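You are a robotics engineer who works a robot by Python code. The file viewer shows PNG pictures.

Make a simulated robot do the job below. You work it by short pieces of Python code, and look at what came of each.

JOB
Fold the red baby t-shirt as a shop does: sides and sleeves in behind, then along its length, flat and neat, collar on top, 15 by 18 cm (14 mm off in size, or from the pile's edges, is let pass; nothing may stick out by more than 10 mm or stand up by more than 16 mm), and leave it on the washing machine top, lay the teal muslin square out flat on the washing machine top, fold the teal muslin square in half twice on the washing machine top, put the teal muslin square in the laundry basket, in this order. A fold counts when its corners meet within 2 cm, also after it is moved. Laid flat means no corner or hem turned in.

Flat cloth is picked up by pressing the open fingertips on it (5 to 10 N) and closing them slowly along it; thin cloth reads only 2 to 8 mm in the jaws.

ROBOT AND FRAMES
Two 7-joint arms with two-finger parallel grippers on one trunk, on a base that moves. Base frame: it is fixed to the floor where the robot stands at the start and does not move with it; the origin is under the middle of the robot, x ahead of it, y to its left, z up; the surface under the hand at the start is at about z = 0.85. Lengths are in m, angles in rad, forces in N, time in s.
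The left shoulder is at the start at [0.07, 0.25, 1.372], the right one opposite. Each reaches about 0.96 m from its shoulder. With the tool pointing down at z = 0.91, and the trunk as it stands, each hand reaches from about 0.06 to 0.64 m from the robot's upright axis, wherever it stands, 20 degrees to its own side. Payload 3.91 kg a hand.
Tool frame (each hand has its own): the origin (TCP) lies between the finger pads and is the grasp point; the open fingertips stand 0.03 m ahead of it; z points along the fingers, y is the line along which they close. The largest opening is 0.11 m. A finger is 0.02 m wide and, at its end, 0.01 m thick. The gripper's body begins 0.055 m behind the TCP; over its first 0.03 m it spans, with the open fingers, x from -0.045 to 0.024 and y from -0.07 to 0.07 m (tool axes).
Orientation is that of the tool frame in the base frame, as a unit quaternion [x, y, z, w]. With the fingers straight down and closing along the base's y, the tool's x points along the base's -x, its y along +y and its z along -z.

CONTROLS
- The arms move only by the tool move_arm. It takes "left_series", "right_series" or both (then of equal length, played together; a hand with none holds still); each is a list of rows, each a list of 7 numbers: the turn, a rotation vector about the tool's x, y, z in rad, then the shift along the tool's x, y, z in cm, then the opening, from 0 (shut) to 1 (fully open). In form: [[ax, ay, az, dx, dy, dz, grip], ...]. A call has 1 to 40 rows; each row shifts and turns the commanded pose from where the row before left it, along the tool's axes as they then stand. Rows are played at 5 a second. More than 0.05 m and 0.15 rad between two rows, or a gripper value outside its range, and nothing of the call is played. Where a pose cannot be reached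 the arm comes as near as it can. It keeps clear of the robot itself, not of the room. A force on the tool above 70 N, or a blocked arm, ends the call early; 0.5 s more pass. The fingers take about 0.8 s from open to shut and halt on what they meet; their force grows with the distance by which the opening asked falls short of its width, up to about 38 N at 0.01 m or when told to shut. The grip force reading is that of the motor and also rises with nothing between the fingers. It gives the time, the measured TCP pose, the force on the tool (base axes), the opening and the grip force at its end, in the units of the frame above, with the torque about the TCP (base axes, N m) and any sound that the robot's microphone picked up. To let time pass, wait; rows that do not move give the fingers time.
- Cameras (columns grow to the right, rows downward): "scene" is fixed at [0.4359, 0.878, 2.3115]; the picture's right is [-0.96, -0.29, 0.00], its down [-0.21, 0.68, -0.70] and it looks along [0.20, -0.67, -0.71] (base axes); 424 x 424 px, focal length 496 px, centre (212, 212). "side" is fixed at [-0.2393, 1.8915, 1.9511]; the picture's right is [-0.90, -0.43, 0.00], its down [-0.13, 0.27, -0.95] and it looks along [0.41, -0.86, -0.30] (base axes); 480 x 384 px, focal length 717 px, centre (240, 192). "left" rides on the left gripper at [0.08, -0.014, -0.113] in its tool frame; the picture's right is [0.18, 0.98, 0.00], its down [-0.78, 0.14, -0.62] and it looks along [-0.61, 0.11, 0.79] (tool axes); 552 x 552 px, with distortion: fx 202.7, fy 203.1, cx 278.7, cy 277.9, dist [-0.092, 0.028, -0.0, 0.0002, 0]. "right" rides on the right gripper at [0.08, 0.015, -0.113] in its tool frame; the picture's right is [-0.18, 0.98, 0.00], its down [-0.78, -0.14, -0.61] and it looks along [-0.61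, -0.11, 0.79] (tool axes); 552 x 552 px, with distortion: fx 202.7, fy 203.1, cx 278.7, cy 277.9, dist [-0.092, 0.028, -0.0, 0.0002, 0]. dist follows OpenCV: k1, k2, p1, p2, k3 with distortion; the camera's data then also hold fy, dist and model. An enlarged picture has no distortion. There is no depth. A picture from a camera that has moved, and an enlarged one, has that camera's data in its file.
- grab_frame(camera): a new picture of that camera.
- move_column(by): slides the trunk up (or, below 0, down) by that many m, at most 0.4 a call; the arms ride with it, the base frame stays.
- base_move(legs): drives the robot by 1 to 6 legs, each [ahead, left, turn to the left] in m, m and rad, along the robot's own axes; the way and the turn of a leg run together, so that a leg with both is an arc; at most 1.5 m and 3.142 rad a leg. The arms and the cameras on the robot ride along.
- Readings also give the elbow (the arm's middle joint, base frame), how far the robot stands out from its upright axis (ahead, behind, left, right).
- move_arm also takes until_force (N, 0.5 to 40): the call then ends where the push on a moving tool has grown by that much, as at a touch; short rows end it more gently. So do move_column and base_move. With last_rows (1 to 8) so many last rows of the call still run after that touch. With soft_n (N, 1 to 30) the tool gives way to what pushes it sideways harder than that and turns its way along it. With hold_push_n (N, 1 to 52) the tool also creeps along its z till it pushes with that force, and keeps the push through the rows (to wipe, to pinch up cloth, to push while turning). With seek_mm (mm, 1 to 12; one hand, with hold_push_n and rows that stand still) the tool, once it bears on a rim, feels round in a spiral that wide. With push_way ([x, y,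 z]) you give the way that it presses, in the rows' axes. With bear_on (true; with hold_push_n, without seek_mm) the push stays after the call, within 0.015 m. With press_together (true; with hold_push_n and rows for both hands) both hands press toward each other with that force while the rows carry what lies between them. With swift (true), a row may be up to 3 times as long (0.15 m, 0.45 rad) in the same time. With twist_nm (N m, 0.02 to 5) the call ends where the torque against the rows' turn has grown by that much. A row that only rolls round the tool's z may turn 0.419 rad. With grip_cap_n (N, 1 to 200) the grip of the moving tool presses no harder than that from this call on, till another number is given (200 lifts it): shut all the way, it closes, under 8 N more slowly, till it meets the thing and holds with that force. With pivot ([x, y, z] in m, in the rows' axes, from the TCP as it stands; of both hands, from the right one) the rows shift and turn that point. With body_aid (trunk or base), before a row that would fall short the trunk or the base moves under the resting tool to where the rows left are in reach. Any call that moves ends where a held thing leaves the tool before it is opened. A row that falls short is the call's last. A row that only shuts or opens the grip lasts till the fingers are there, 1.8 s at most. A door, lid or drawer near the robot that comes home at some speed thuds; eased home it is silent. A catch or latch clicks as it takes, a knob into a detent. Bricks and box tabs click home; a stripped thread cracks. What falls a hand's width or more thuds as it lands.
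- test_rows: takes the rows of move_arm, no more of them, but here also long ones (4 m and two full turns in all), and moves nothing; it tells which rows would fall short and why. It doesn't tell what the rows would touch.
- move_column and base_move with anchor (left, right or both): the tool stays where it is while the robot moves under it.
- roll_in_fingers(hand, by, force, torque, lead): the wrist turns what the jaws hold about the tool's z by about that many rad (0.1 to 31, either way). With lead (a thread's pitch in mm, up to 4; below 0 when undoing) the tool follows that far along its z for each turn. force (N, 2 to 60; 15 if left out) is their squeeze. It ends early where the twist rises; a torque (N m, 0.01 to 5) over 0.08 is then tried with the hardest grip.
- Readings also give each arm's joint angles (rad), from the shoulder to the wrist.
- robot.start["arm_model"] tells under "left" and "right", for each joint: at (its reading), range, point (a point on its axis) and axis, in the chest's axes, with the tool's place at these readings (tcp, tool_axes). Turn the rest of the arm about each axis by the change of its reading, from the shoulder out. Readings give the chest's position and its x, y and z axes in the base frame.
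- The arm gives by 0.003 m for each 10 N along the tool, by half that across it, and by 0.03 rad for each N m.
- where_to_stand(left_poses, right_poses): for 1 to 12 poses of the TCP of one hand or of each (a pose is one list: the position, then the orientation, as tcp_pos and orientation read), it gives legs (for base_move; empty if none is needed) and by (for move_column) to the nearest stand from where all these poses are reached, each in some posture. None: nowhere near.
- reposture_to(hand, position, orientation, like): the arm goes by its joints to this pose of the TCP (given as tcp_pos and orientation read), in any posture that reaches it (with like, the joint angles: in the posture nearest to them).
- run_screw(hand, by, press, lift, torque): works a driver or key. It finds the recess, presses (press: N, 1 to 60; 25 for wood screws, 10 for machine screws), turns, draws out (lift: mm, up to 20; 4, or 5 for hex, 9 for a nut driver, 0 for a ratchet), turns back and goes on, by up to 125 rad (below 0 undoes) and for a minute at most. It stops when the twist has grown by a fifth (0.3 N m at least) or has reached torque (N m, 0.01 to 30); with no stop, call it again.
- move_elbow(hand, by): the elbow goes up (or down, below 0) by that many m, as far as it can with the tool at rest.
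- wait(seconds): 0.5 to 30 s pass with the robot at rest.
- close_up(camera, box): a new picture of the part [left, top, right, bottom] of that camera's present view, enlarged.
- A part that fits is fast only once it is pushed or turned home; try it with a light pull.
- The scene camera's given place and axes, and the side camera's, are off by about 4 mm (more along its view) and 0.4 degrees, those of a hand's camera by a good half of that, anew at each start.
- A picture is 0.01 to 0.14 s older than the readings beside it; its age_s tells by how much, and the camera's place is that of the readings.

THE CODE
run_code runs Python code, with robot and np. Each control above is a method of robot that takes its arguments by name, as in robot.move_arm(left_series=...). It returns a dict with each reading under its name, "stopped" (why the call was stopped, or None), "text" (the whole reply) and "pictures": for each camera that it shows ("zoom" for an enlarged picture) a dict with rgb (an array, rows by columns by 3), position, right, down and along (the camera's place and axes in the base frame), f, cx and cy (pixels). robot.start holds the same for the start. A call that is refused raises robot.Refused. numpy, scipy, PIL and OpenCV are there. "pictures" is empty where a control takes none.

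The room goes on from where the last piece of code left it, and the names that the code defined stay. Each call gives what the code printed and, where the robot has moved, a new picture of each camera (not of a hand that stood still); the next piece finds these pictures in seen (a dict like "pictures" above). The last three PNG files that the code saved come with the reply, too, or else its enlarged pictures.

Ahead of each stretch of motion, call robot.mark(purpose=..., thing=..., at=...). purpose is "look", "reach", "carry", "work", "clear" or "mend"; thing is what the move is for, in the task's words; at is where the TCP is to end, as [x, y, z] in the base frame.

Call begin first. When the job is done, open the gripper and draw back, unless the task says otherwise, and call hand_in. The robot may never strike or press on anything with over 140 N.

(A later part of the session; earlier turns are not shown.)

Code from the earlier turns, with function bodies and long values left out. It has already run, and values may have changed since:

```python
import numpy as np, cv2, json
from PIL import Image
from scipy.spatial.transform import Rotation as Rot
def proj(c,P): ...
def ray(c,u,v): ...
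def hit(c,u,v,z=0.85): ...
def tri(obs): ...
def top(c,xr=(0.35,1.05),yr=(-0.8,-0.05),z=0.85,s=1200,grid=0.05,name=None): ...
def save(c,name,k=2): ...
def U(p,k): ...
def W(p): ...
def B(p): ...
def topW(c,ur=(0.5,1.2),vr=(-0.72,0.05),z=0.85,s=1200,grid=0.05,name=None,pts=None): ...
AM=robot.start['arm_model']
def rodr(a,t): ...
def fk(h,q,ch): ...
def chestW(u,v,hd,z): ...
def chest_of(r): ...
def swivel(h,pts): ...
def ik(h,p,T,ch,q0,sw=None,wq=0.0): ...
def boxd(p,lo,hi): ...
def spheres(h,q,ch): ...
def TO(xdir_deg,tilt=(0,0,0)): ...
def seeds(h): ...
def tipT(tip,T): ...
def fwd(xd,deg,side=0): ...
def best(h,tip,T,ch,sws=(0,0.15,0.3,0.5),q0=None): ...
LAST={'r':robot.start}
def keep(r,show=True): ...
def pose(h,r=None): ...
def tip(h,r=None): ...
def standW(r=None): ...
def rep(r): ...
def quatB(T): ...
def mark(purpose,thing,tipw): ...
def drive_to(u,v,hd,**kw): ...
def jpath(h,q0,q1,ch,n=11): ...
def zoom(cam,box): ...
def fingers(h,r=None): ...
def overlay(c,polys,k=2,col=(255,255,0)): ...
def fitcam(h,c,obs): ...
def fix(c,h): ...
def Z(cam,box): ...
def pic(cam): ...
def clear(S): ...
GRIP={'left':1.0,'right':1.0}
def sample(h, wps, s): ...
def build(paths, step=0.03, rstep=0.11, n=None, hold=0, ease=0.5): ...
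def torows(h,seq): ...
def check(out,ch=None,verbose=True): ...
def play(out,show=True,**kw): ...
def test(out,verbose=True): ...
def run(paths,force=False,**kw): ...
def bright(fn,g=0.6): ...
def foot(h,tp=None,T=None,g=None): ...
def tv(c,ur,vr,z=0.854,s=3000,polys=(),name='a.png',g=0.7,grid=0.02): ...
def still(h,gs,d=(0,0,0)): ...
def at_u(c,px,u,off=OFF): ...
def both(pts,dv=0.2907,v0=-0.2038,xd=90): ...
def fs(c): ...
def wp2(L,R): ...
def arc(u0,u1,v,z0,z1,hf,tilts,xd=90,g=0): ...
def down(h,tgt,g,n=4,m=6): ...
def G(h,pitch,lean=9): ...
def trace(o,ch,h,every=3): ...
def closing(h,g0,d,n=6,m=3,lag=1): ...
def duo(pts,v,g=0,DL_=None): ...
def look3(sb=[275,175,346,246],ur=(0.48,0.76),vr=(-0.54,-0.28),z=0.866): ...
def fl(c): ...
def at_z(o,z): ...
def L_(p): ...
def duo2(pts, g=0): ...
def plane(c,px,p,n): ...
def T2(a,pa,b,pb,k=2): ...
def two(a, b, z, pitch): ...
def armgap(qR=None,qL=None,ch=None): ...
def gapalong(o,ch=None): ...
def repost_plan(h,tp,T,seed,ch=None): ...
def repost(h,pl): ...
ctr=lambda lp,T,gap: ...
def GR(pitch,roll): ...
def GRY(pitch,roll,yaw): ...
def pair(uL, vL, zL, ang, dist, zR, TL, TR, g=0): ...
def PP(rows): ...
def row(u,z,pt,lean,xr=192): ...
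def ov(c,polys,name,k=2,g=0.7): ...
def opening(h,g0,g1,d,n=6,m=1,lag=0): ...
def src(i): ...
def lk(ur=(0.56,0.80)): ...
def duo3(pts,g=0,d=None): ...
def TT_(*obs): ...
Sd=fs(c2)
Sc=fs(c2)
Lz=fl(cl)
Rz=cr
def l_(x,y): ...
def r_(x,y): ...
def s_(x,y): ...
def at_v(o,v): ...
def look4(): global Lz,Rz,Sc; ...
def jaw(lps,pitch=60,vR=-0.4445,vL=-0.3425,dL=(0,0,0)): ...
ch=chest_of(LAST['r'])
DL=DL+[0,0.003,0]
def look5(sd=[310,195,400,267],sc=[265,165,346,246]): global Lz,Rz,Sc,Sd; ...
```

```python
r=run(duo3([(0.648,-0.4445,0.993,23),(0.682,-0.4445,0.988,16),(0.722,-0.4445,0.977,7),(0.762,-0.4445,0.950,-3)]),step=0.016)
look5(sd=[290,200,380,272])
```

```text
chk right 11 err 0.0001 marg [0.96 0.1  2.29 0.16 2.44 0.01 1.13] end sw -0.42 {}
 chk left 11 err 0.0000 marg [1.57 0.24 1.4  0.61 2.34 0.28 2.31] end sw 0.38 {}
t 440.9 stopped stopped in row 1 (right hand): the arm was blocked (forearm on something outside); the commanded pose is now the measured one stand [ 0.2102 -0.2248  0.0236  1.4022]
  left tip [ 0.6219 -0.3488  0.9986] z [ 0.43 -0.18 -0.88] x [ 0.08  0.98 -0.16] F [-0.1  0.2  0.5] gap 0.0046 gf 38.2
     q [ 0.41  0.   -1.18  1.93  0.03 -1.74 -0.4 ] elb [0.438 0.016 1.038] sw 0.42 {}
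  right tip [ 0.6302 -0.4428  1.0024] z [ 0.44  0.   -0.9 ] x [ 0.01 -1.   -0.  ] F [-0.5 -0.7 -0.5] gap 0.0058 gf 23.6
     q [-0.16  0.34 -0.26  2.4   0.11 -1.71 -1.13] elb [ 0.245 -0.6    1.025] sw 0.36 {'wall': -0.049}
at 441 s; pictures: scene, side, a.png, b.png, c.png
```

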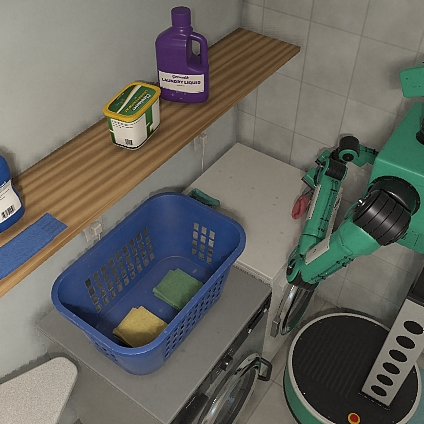

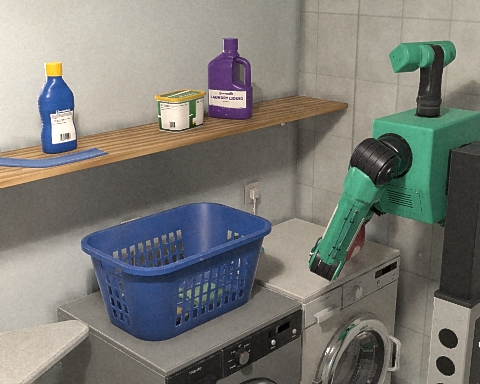

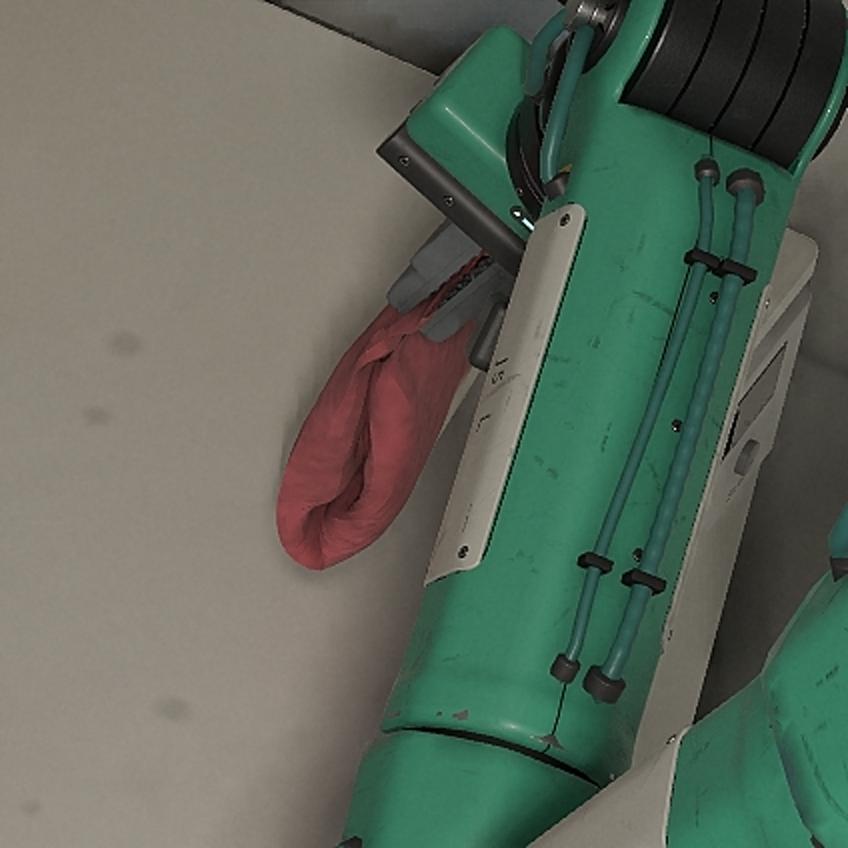

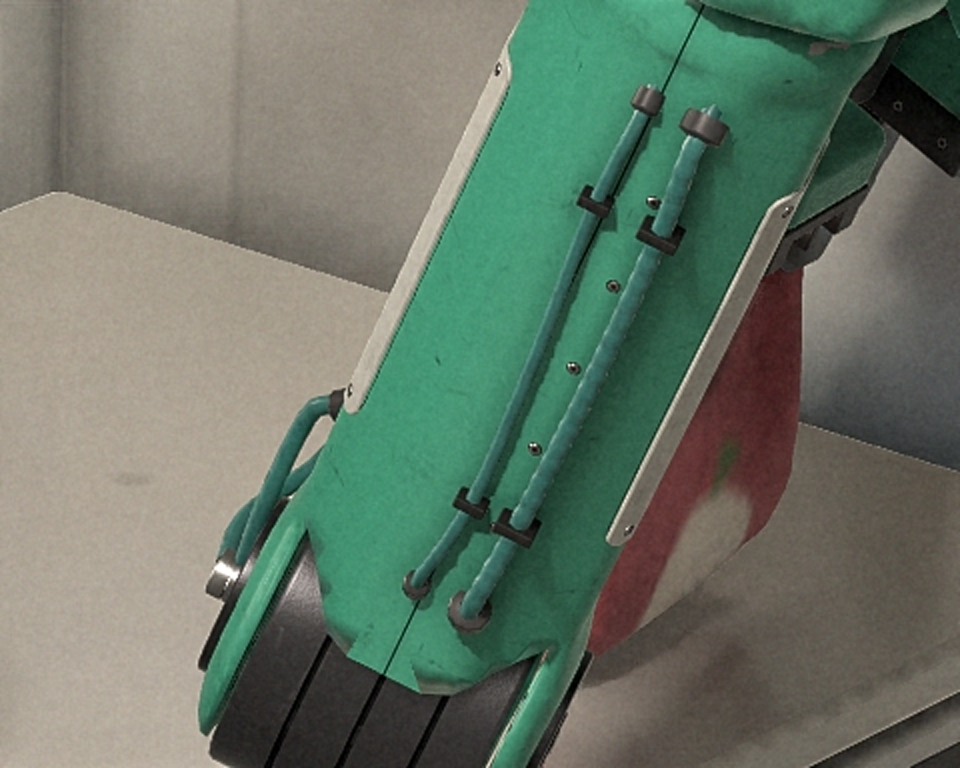

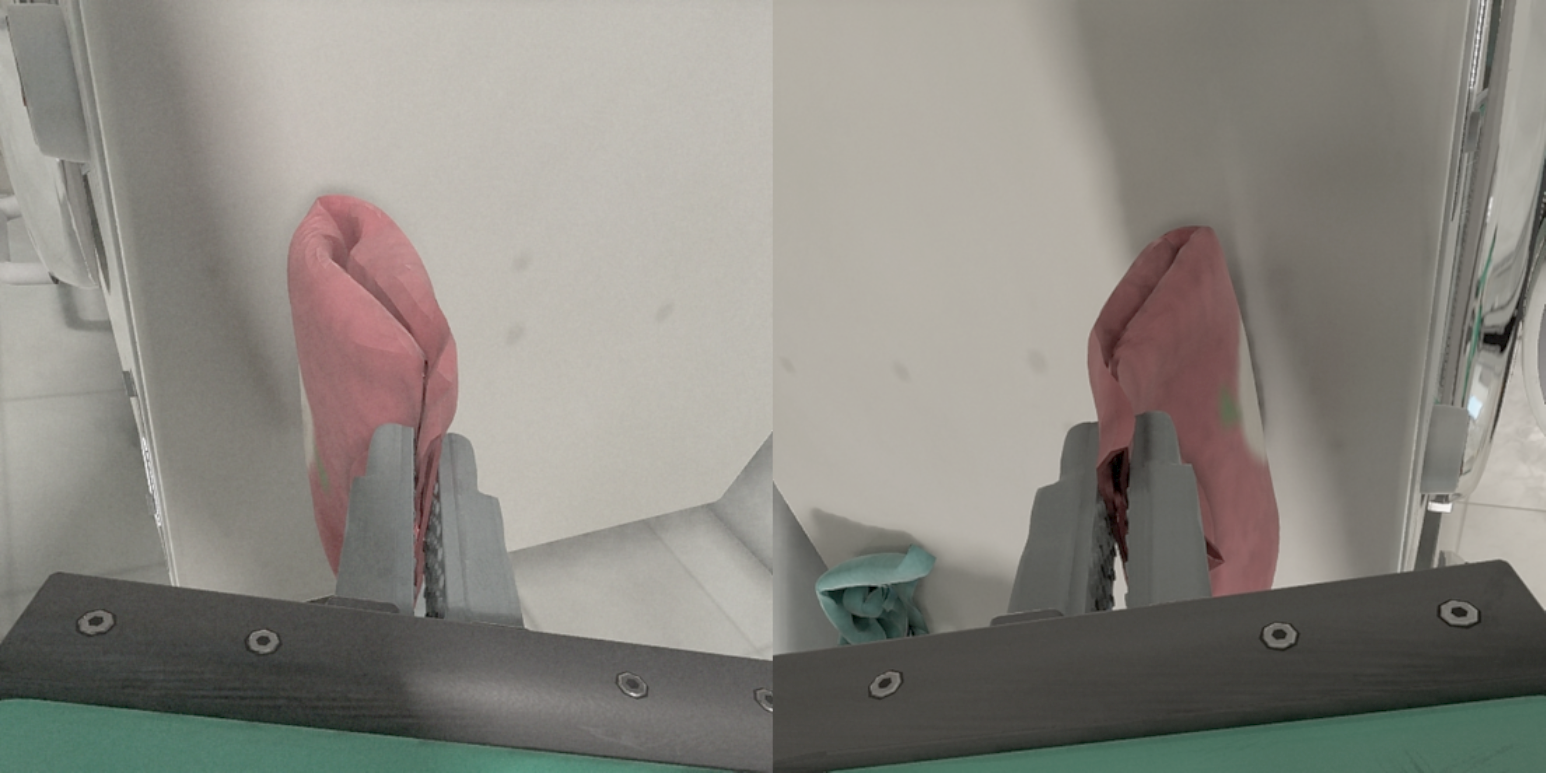

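```python
print(r['text'][:900])
mark('mend','red baby t-shirt',tip('right'))
r=keep(robot.move_elbow(hand='right',by=-0.03));print(r['text'][:400])
```

```text
t: 440.9
left_tcp_pos: [0.4639, -0.523, 1.0251]
left_orientation: [0.801, 0.548, 0.06, 0.233]
left_wrist_force: [0.0, 0.2, 0.5]
left_moment: [-0.08, -0.03, -0.05]
left_finger_gap: 0.0046
left_grip_force: 38.2
left_joint angles: [0.408, 0.002, -1.182, 1.934, 0.031, -1.74, -0.405]
left_elbow: [0.4189, -0.1278, 1.0379]
right_tcp_pos: [0.4392, -0.6197, 1.0293]
right_orientation: [-0.569, 0.791, -0.183, 0.132]
right_wrist_force: [-0.7, -0.5, -0.5]
right_moment: [0.09, -0.17, 0.07]
right_finger_gap: 0.0058
right_grip_force: 23.6
right_joint angles: [-0.164, 0.337, -0.257, 2.395, 0.106, -1.709, -1.134]
right_elbow: [0.0359, -0.6469, 1.0252]
left joints allow a turn about the tool's z of: [2.793, -0.873]
right joints allow a turn about the tool's z of: [1.222, -3.316]
the right forearm leant on something, up to 46 N
trunk travel left (down, up): [-0.837, 0.103]
robot x, y, heading: [0.1256, -0.2
t 442.6 stopped None stand [ 0.2101 -0.2248  0.0236  1.4024]
  left tip [ 0.6217 -0.3499  0.9985] z [ 0.43 -0.17 -0.88] x [ 0.08  0.98 -0.16] F [-0.1  0.4  0.4] gap 0.0046 gf 38.2
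     q [ 0.41  0.   -1.18  1.93  0.03 -1.74 -0.4 ] elb [0.438 0.016 1.038] sw 0.42 {}
  right tip [ 0.6299 -0.4434  1.0029] z [ 0.44  0.   -0.9 ] x [ 0.01 -1.   -0.  ] F [-0.  -0.5 -0.7] gap 0.0058 gf 23.7
     q [-0.21  0.13 -0.14  2.4   0.   -1.72 -1.36] elb [ 0.223 -0.522  1.01 ] sw 0.12 {'wall': 0.028}
t: 442.6
left_tcp_pos: [0.4633, -0.524, 1.025]
left_orientation: [0.801, 0.548, 0.061, 0.233]
left_wrist_force: [0.0, 0.4, 0.4]
left_moment: [-0.11, -0.03, -0.05]
left_finger_gap: 0.0046
left_grip_force: 38.2
left_joint angles: [0.408, 0.002, -1.182, 1.934, 0.031, -1.74, -0.405]
left_elbow: [0.4189, -0.1278, 1.0379]
right_tcp_pos: [0.4387, -0.6201, 1.0298]
right_orientation: [-0.568, 0.791, -0.183
at 443 s; pictures: scene, side
```

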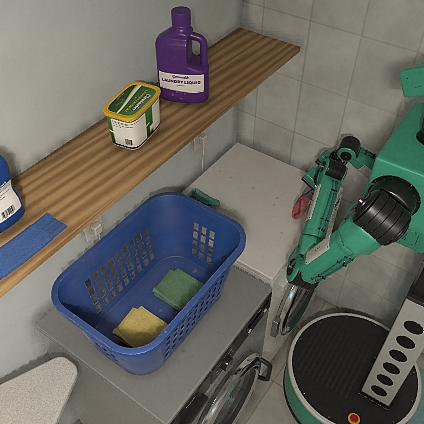

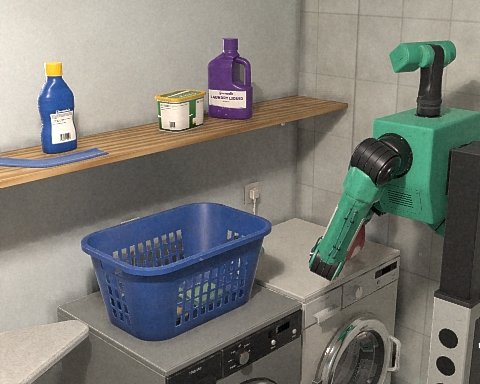

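```python
ch=chest_of(LAST['r'])
def planar(tp,T,ch,h='right',sw0=0.0,q0=None):
    # IK with the elbow's swivel held
    from scipy.optimize import least_squares
    p=tipT(np.array(tp),T);q0=np.array(LAST['r'][h+'_joint angles']) if q0 is None else q0
    def f(q):
        pp,TT,pts,_=fk(h,q,ch)
        return np.r_[pp-p,0.2*Rot.from_matrix(TT.T@T).as_rotvec(),0.1*(swivel(h,pts)-sw0)]
    s=least_squares(f,q0);return s.x,np.abs(s.fun).max()
print(np.array(AM['right']['range']).round(2).tolist())
for dz in (0,0.05):
    c=(ch[0]+[0,0,dz],ch[1]);print('trunk',dz)
    for u,z in [(0.648,0.993),(0.682,0.988),(0.722,0.977),(0.762,0.95),(0.792,0.918),(0.812,0.886),(0.83,0.882)]:
        for p in range(30,-30,-1):
            q,e=planar((u,-0.4445,z),G('right',p,0),c)
            if q[5]<-1.88: break
        ql,el=ik('left',tipT(np.array((u,-0.4445,z))+DL,G('left',p+1,10)),G('left',p+1,10),c,np.array([0.6,-0.2,-0.8,1.2,0.5,-1.7,-0.7]),wq=0.002)
        print(u,z,'min pitch',p+1,q.round(2),'left',ql.round(2),round(el,4))
```

```text
[[-1.15, 2.97], [-0.4, 2.57], [-2.57, 2.57], [0.03, 2.51], [-2.86, 2.86], [-2.01, 2.01], [-3.0, 3.0]]
trunk 0
0.648 0.993 min pitch 19 [-0.09  0.01 -0.07  2.28 -0.03 -1.88 -1.49] left [ 0.4  -0.04 -1.07  1.84  0.14 -1.75 -0.49] 0.0
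0.682 0.988 min pitch 18 [ 0.   -0.   -0.06  2.18 -0.02 -1.89 -1.5 ] left [ 0.44 -0.06 -1.02  1.75  0.18 -1.71 -0.53] 0.0
0.722 0.977 min pitch 15 [ 0.11 -0.   -0.04  2.03 -0.02 -1.9  -1.51] left [ 0.5  -0.08 -0.95  1.62  0.26 -1.67 -0.59] 0.0
0.762 0.95 min pitch 10 [ 0.22 -0.01 -0.03  1.82 -0.01 -1.89 -1.51] left [ 0.56 -0.12 -0.89  1.41  0.34 -1.6  -0.67] 0.0
0.792 0.918 min pitch 3 [ 0.33 -0.01 -0.03  1.59 -0.   -1.88 -1.52] left [ 0.63 -0.17 -0.83  1.17  0.43 -1.55 -0.76] 0.0
0.812 0.886 min pitch -5 [ 0.43 -0.01 -0.02  1.34  0.   -1.88 -1.52] left [ 0.72 -0.25 -0.77  0.86  0.52 -1.5  -0.86] 0.0
0.83 0.882 min pitch -9 [ 0.52 -0.01 -0.02  1.19  0.01 -1.89 -1.52] left [ 0.82 -0.31 -0.73  0.62  0.57 -1.46 -0.94] 0.0
trunk 0.05
0.648 0.993 min pitch 11 [-0.07  0.   -0.06  2.13 -0.02 -1.89 -1.49] left [ 0.37 -0.05 -1.02  1.71  0.23 -1.69 -0.53] 0.0
0.682 0.988 min pitch 10 [ 0.02 -0.   -0.05  2.03 -0.01 -1.89 -1.5 ] left [ 0.42 -0.07 -0.97  1.62  0.27 -1.66 -0.57] 0.0
0.722 0.977 min pitch 8 [ 0.12 -0.   -0.04  1.88 -0.01 -1.88 -1.51] left [ 0.48 -0.1  -0.92  1.47  0.33 -1.61 -0.63] 0.0
0.762 0.95 min pitch 2 [ 0.25 -0.01 -0.03  1.65 -0.   -1.88 -1.51] left [ 0.57 -0.15 -0.85  1.22  0.42 -1.56 -0.73] 0.0
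0.792 0.918 min pitch -7 [ 0.39 -0.01 -0.02  1.35  0.01 -1.89 -1.52] left [ 0.68 -0.24 -0.78  0.87  0.53 -1.5  -0.86] 0.0
0.812 0.886 min pitch -20 [ 0.59 -0.01 -0.02  0.92  0.02 -1.88 -1.52] left [ 0.99 -0.39 -1.26  0.17  1.29 -1.3  -1.06] 0.0125
0.83 0.882 min pitch -28 [ 0.8  -0.01 -0.01  0.5   0.02 -1.81 -1.53] left [ 1.   -0.39 -1.15  0.12  1.25 -1.32 -1.1 ] 0.0437
at 443 s; pictures: none, as the robot has not moved
```

```python
_check0=check
def check(out,ch=None,verbose=True):
    ch=ch or chest_of(LAST['r']);ok=True
    for h,seq in out.items():
        q=np.array(LAST['r'][h+'_joint angles']);worst={};em=0;rg=np.array(AM[h]['range']);mg=np.ones(7)*9
        for p,T,g in seq:
            q,e=ik(h,p,T,ch,q,wq=0.002);em=max(em,e);mg=np.minimum(mg,np.minimum(q-rg[:,0],rg[:,1]-q))
            for k,v in clear(spheres(h,q,ch)).items(): worst[k]=min(worst.get(k,9),v)
        if verbose: print(' chk',h,len(seq),'err %.4f'%em,'marg',mg.round(2),'end sw %.2f'%swivel(h,fk(h,q,ch)[2]),{k:round(v,3) for k,v in worst.items() if v<0.07})
        if em>0.002 or min(worst.values())<0.01 or mg[[0,2,3,4,5,6]].min()<0.055: ok=False
    return ok
keep(robot.move_elbow(hand='right',by=-0.02),False);print(swivel('right',fk('right',np.array(LAST['r']['right_joint angles']),chest_of(LAST['r']))[2]))
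mark('work','red baby t-shirt',(0.823,-0.4445,0.884))
r=run(duo3([(0.646,-0.4445,0.990,22),(0.686,-0.4445,0.983,20),(0.730,-0.4445,0.970,16)]),step=0.016)
look5(sd=[290,200,380,272])
```

```text
0.12578831684031325
 chk right 9 err 0.0000 marg [0.98 0.5  2.43 0.16 2.79 0.17 1.61] end sw 0.13 {'wall': 0.029}
 chk left 9 err 0.0000 marg [1.56 0.34 1.4  0.62 2.58 0.28 2.44] end sw 0.45 {}
t 446.5 stopped None stand [ 0.2101 -0.2248  0.0236  1.4021]
  left tip [ 0.7216 -0.3505  0.9644] z [ 0.27 -0.18 -0.95] x [ 0.05  0.98 -0.17] F [-0.1 -0.3  0.1] gap 0.0046 gf 38.1
     q [ 0.53 -0.05 -1.    1.61  0.28 -1.62 -0.56] elb [ 0.482 -0.003  1.064] sw 0.45 {}
  right tip [ 0.73   -0.4444  0.9701] z [ 0.28  0.   -0.96] x [-0. -1. -0.] F [-0.3 -0.  -0.4] gap 0.0058 gf 23.7
     q [ 0.1   0.1  -0.12  2.03  0.08 -1.84 -1.39] elb [ 0.345 -0.508  1.008] sw 0.13 {'wall': 0.043}
at 447 s; pictures: scene, right, left, side, a.png, b.png, c.png
```

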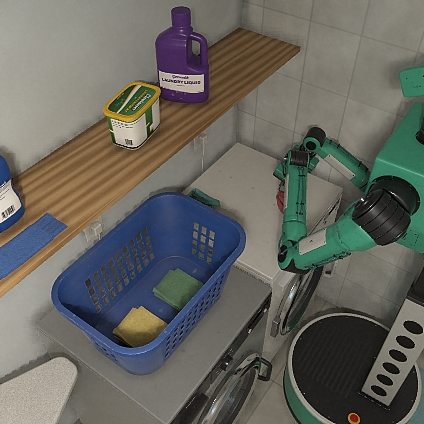

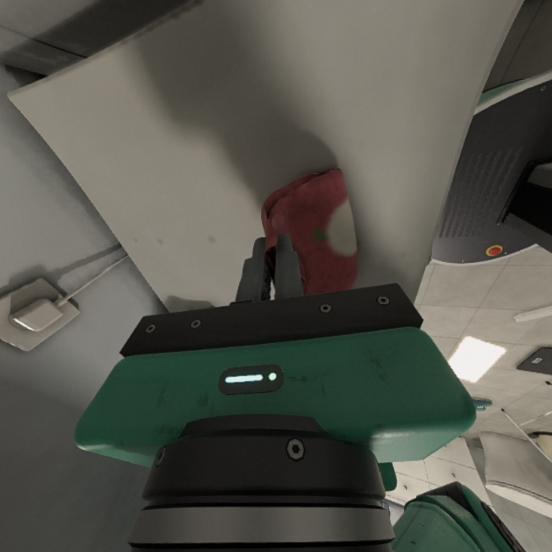

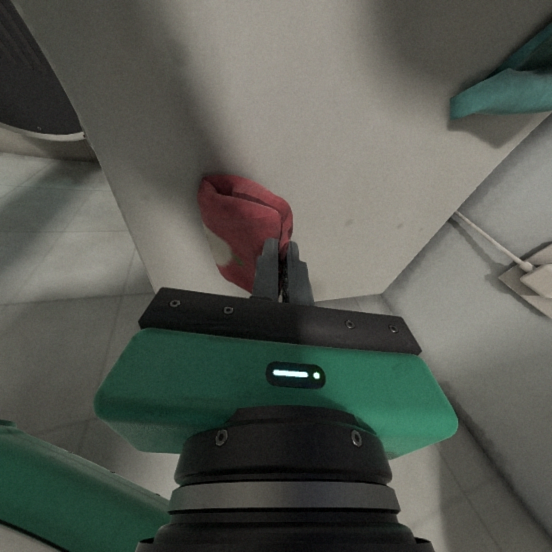

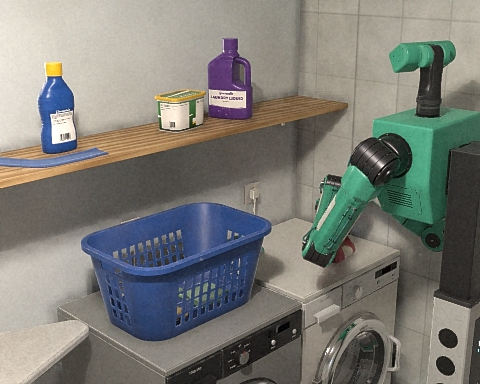

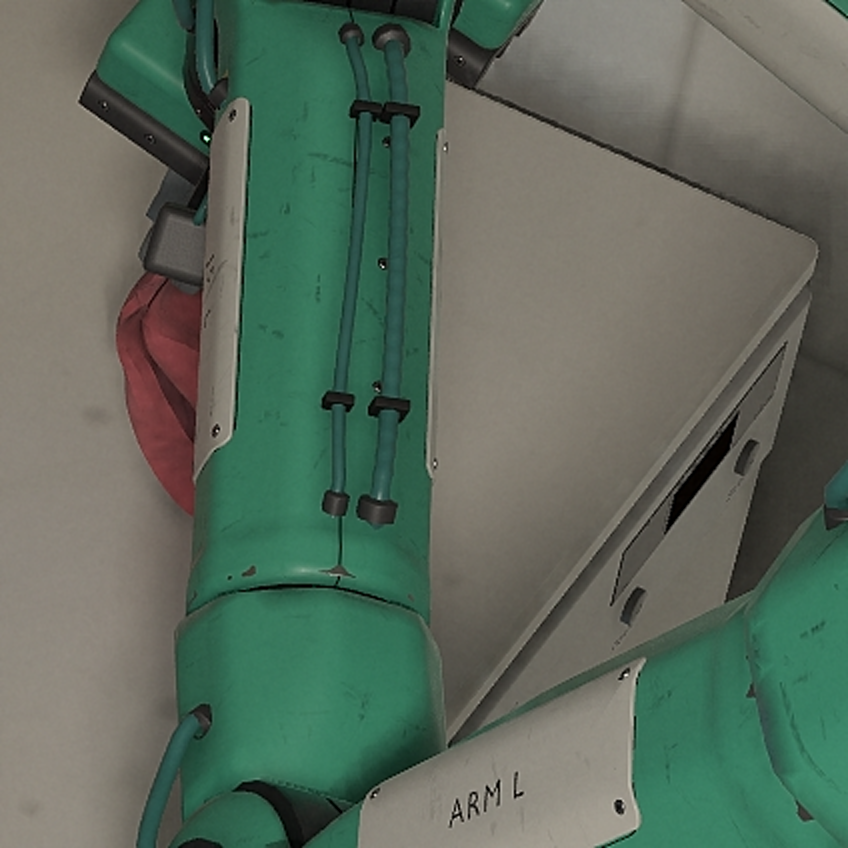

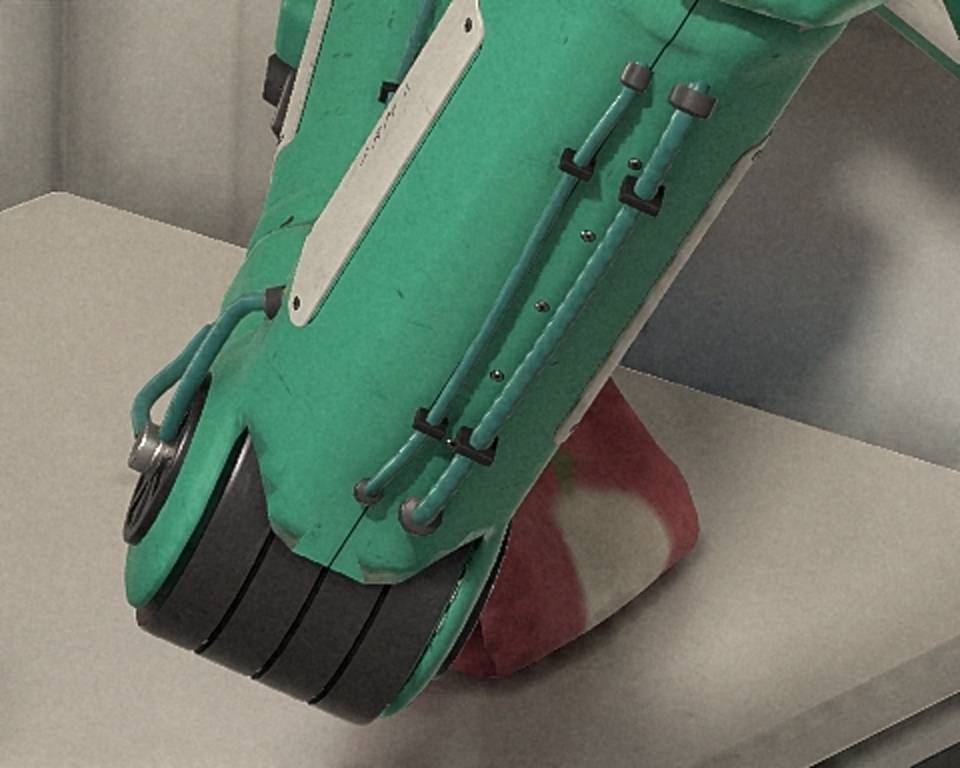

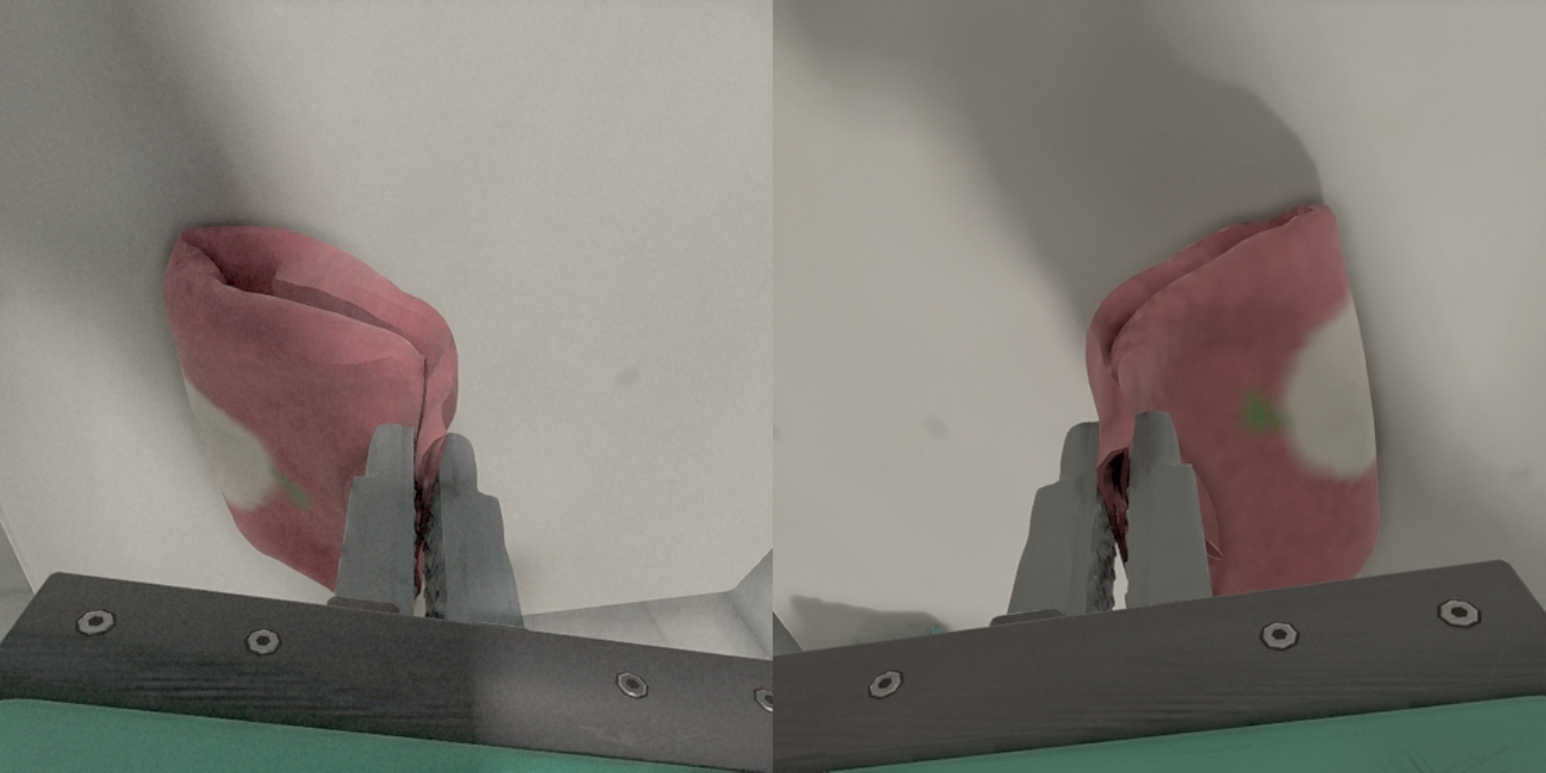

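```python
print(tip('right'), tip('left'), GRIP)
```

```text
[ 0.73   -0.4444  0.9701] [ 0.7216 -0.3505  0.9644] {'left': 0.0, 'right': 0.0}
at 447 s; pictures: none, as the robot has not moved
```

```python
mark('work','red baby t-shirt',(0.823,-0.4445,0.884))
r=run(duo3([(0.772,-0.4445,0.944,10),(0.803,-0.4445,0.913,3),(0.823,-0.4445,0.884,-5)]),step=0.016)
print(tip('right'),tip('left'))
look5(sd=[290,200,380,272],sc=[255,160,341,246])
```

```text
chk right 10 err 0.0000 marg [1.28 0.46 2.44 0.53 2.74 0.16 1.56] end sw 0.12 {'wall': 0.043}
 chk left 10 err 0.0000 marg [1.69 0.15 1.58 0.76 2.29 0.39 2.14] end sw 0.43 {}
t 449.7 stopped None stand [ 0.2101 -0.2248  0.0236  1.4021]
  left tip [ 0.8142 -0.3497  0.8791] z [-0.08 -0.17 -0.98] x [-0.02  0.98 -0.17] F [-0.1 -1.1  0.4] gap 0.0046 gf 37.1
     q [ 0.75 -0.23 -0.82  0.84  0.58 -1.48 -0.85] elb [ 0.547 -0.071  1.13 ] sw 0.43 {}
  right tip [ 0.8224 -0.4446  0.8831] z [-0.09  0.   -1.  ] x [ 0. -1. -0.] F [-0.3  1.3  0.3] gap 0.0058 gf 23.4
     q [ 0.44  0.07 -0.13  1.34  0.13 -1.86 -1.44] elb [ 0.474 -0.49   1.051] sw 0.13 {'wall': 0.06}
[ 0.8224 -0.4446  0.8831] [ 0.8142 -0.3497  0.8791]
at 450 s; pictures: scene, right, left, side, a.png, b.png, c.png
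```

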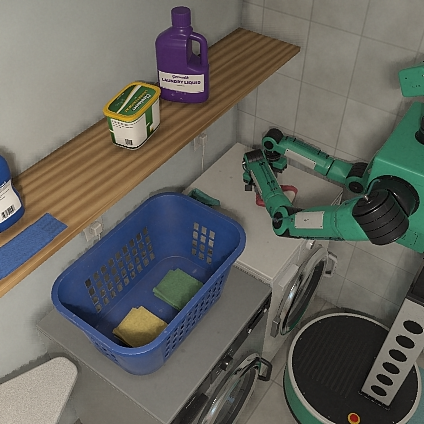

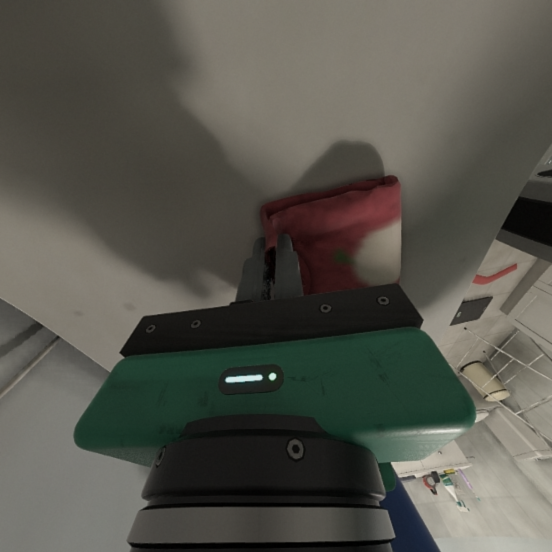

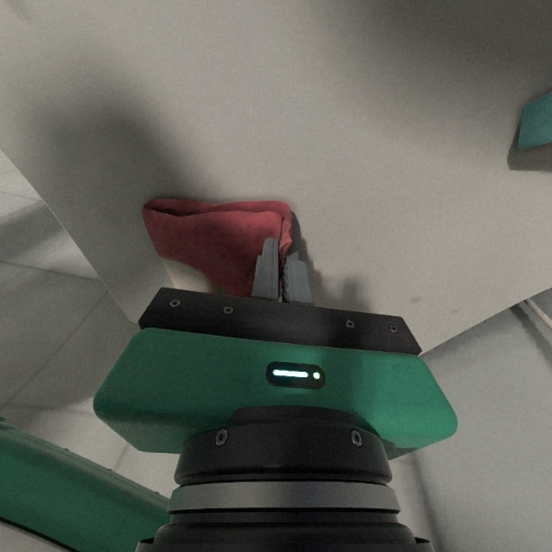

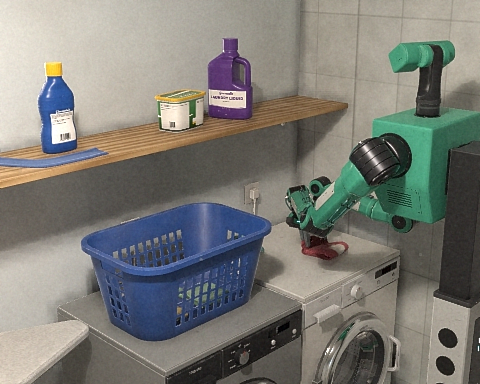

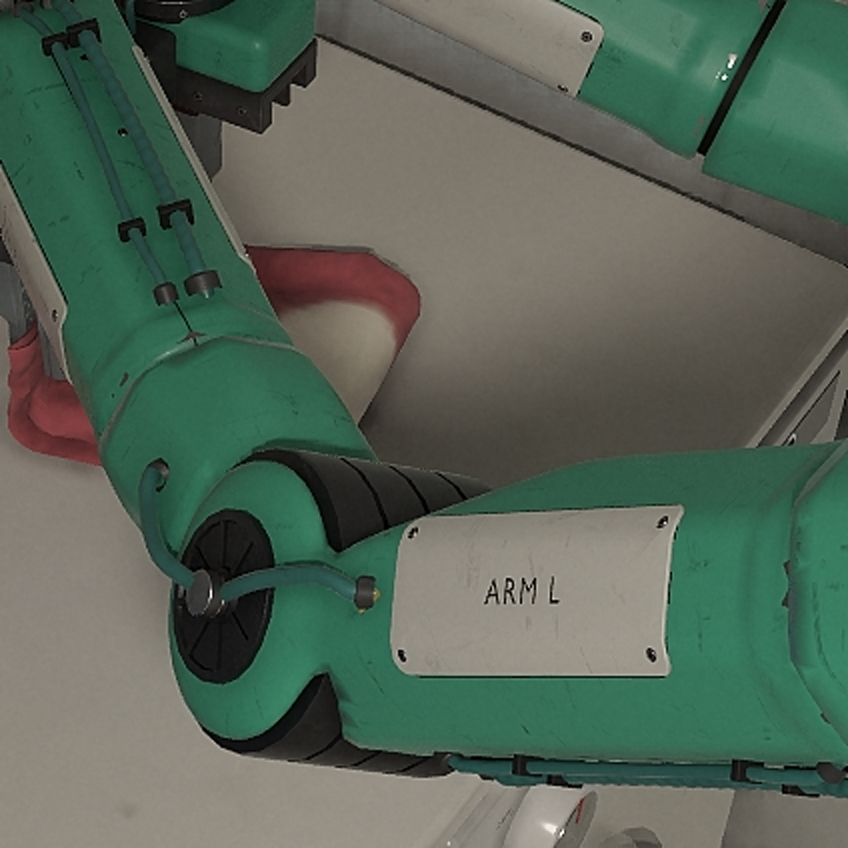

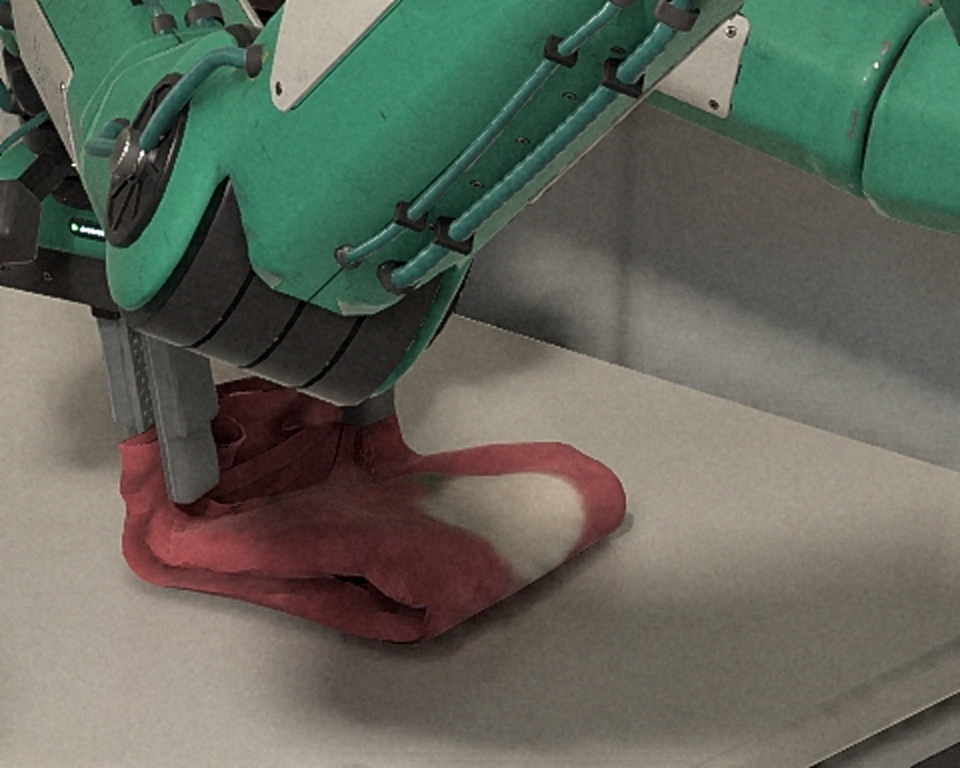

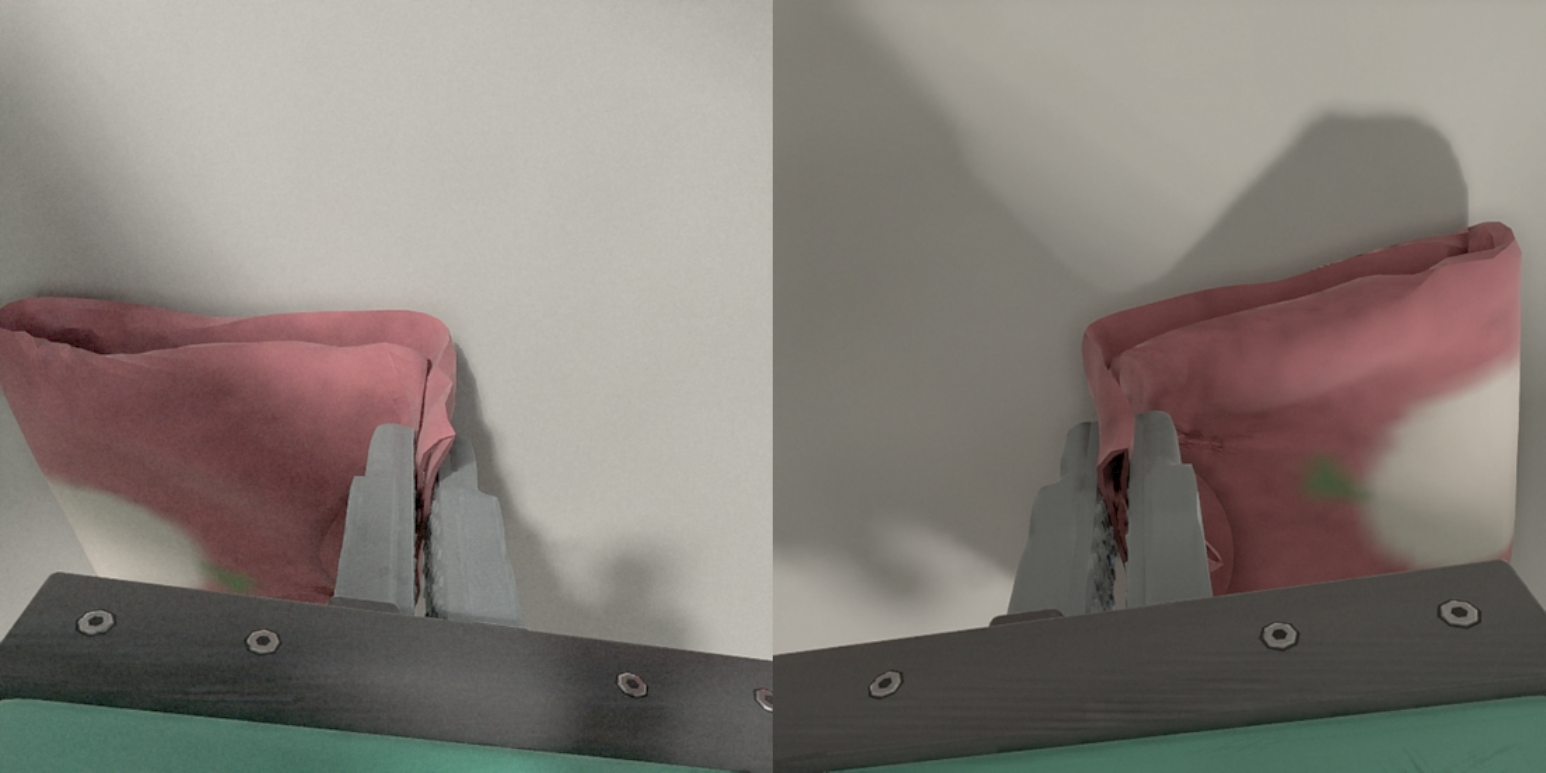

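```python
mark('clear','red baby t-shirt',(0.846,-0.4445,0.88))
p=duo3([(0.830,-0.4445,0.878,-7)])
o=build(p,step=0.01);print(check(o))
p2=duo3([(0.830,-0.4445,0.878,-7)]);q=duo3([(0.846,-0.4445,0.880,-6)],g=0.036)
for h in p2: p2[h]+=q[h]
o=build(p2,step=0.006);print(check(o));print(test(o,False))
for h in o: print([ (np.round(s[0],3).tolist(),round(s[2],3)) for s in o[h]])
```

```text
chk right 2 err 0.0000 marg [1.62 0.46 2.44 1.21 2.73 0.16 1.56] end sw 0.13 {'wall': 0.061}
 chk left 2 err 0.0000 marg [1.93 0.13 1.76 0.65 2.26 0.55 2.1 ] end sw 0.43 {}
True
 chk right 6 err 0.0000 marg [1.61 0.46 2.44 1.17 2.73 0.16 1.56] end sw 0.13 {'wall': 0.06}
 chk left 6 err 0.0000 marg [1.92 0.1  1.76 0.57 2.25 0.55 2.07] end sw 0.45 {}
True
True
[([0.828, -0.445, 0.911], np.float64(0.0)), ([0.832, -0.445, 0.908], np.float64(0.0)), ([0.836, -0.444, 0.908], np.float64(0.007)), ([0.841, -0.444, 0.908], np.float64(0.019)), ([0.846, -0.444, 0.909], np.float64(0.029)), ([0.849, -0.444, 0.91], np.float64(0.036))]
[([0.819, -0.345, 0.905], np.float64(0.0)), ([0.823, -0.345, 0.902], np.float64(0.0)), ([0.828, -0.345, 0.902], np.float64(0.007)), ([0.832, -0.345, 0.902], np.float64(0.019)), ([0.837, -0.345, 0.903], np.float64(0.029)), ([0.84, -0.345, 0.904], np.float64(0.036))]
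at 450 s; pictures: scene, side
```

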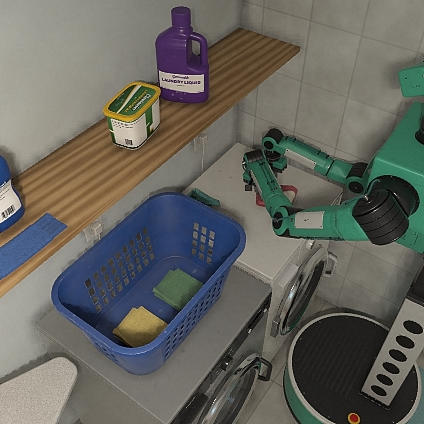

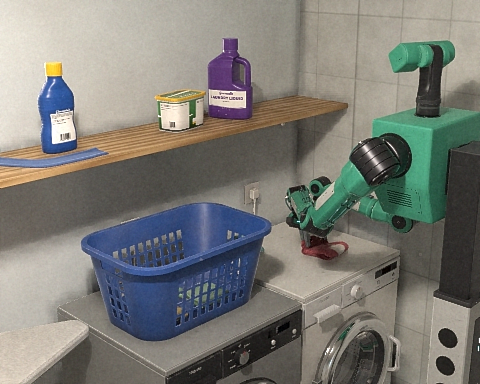

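```python
r=run(p2,step=0.006,hold=1)
look5(sd=[285,200,375,272],sc=[250,160,336,246])
```

```text
chk right 7 err 0.0000 marg [1.61 0.46 2.44 1.17 2.73 0.16 1.56] end sw 0.13 {'wall': 0.06}
 chk left 7 err 0.0000 marg [1.92 0.1  1.76 0.57 2.25 0.55 2.07] end sw 0.45 {}
t 452.0 stopped None stand [ 0.2101 -0.2248  0.0236  1.4021]
  left tip [ 0.837  -0.3509  0.8744] z [-0.11 -0.17 -0.98] x [-0.02  0.98 -0.17] F [-0.3  0.4  0.2] gap 0.0357 gf 0.0
     q [ 0.83 -0.29 -0.79  0.64  0.61 -1.42 -0.92] elb [ 0.565 -0.092  1.158] sw 0.44 {}
  right tip [ 0.8453 -0.4448  0.8803] z [-0.11 -0.   -0.99] x [ 0. -1.  0.] F [-0.2  0.5 -0.2] gap 0.036 gf 0.0
     q [ 0.52  0.06 -0.13  1.22  0.13 -1.83 -1.44] elb [ 0.498 -0.488  1.065] sw 0.13 {'wall': 0.062}
at 452 s; pictures: scene, right, left, side, a.png, b.png, c.png
```

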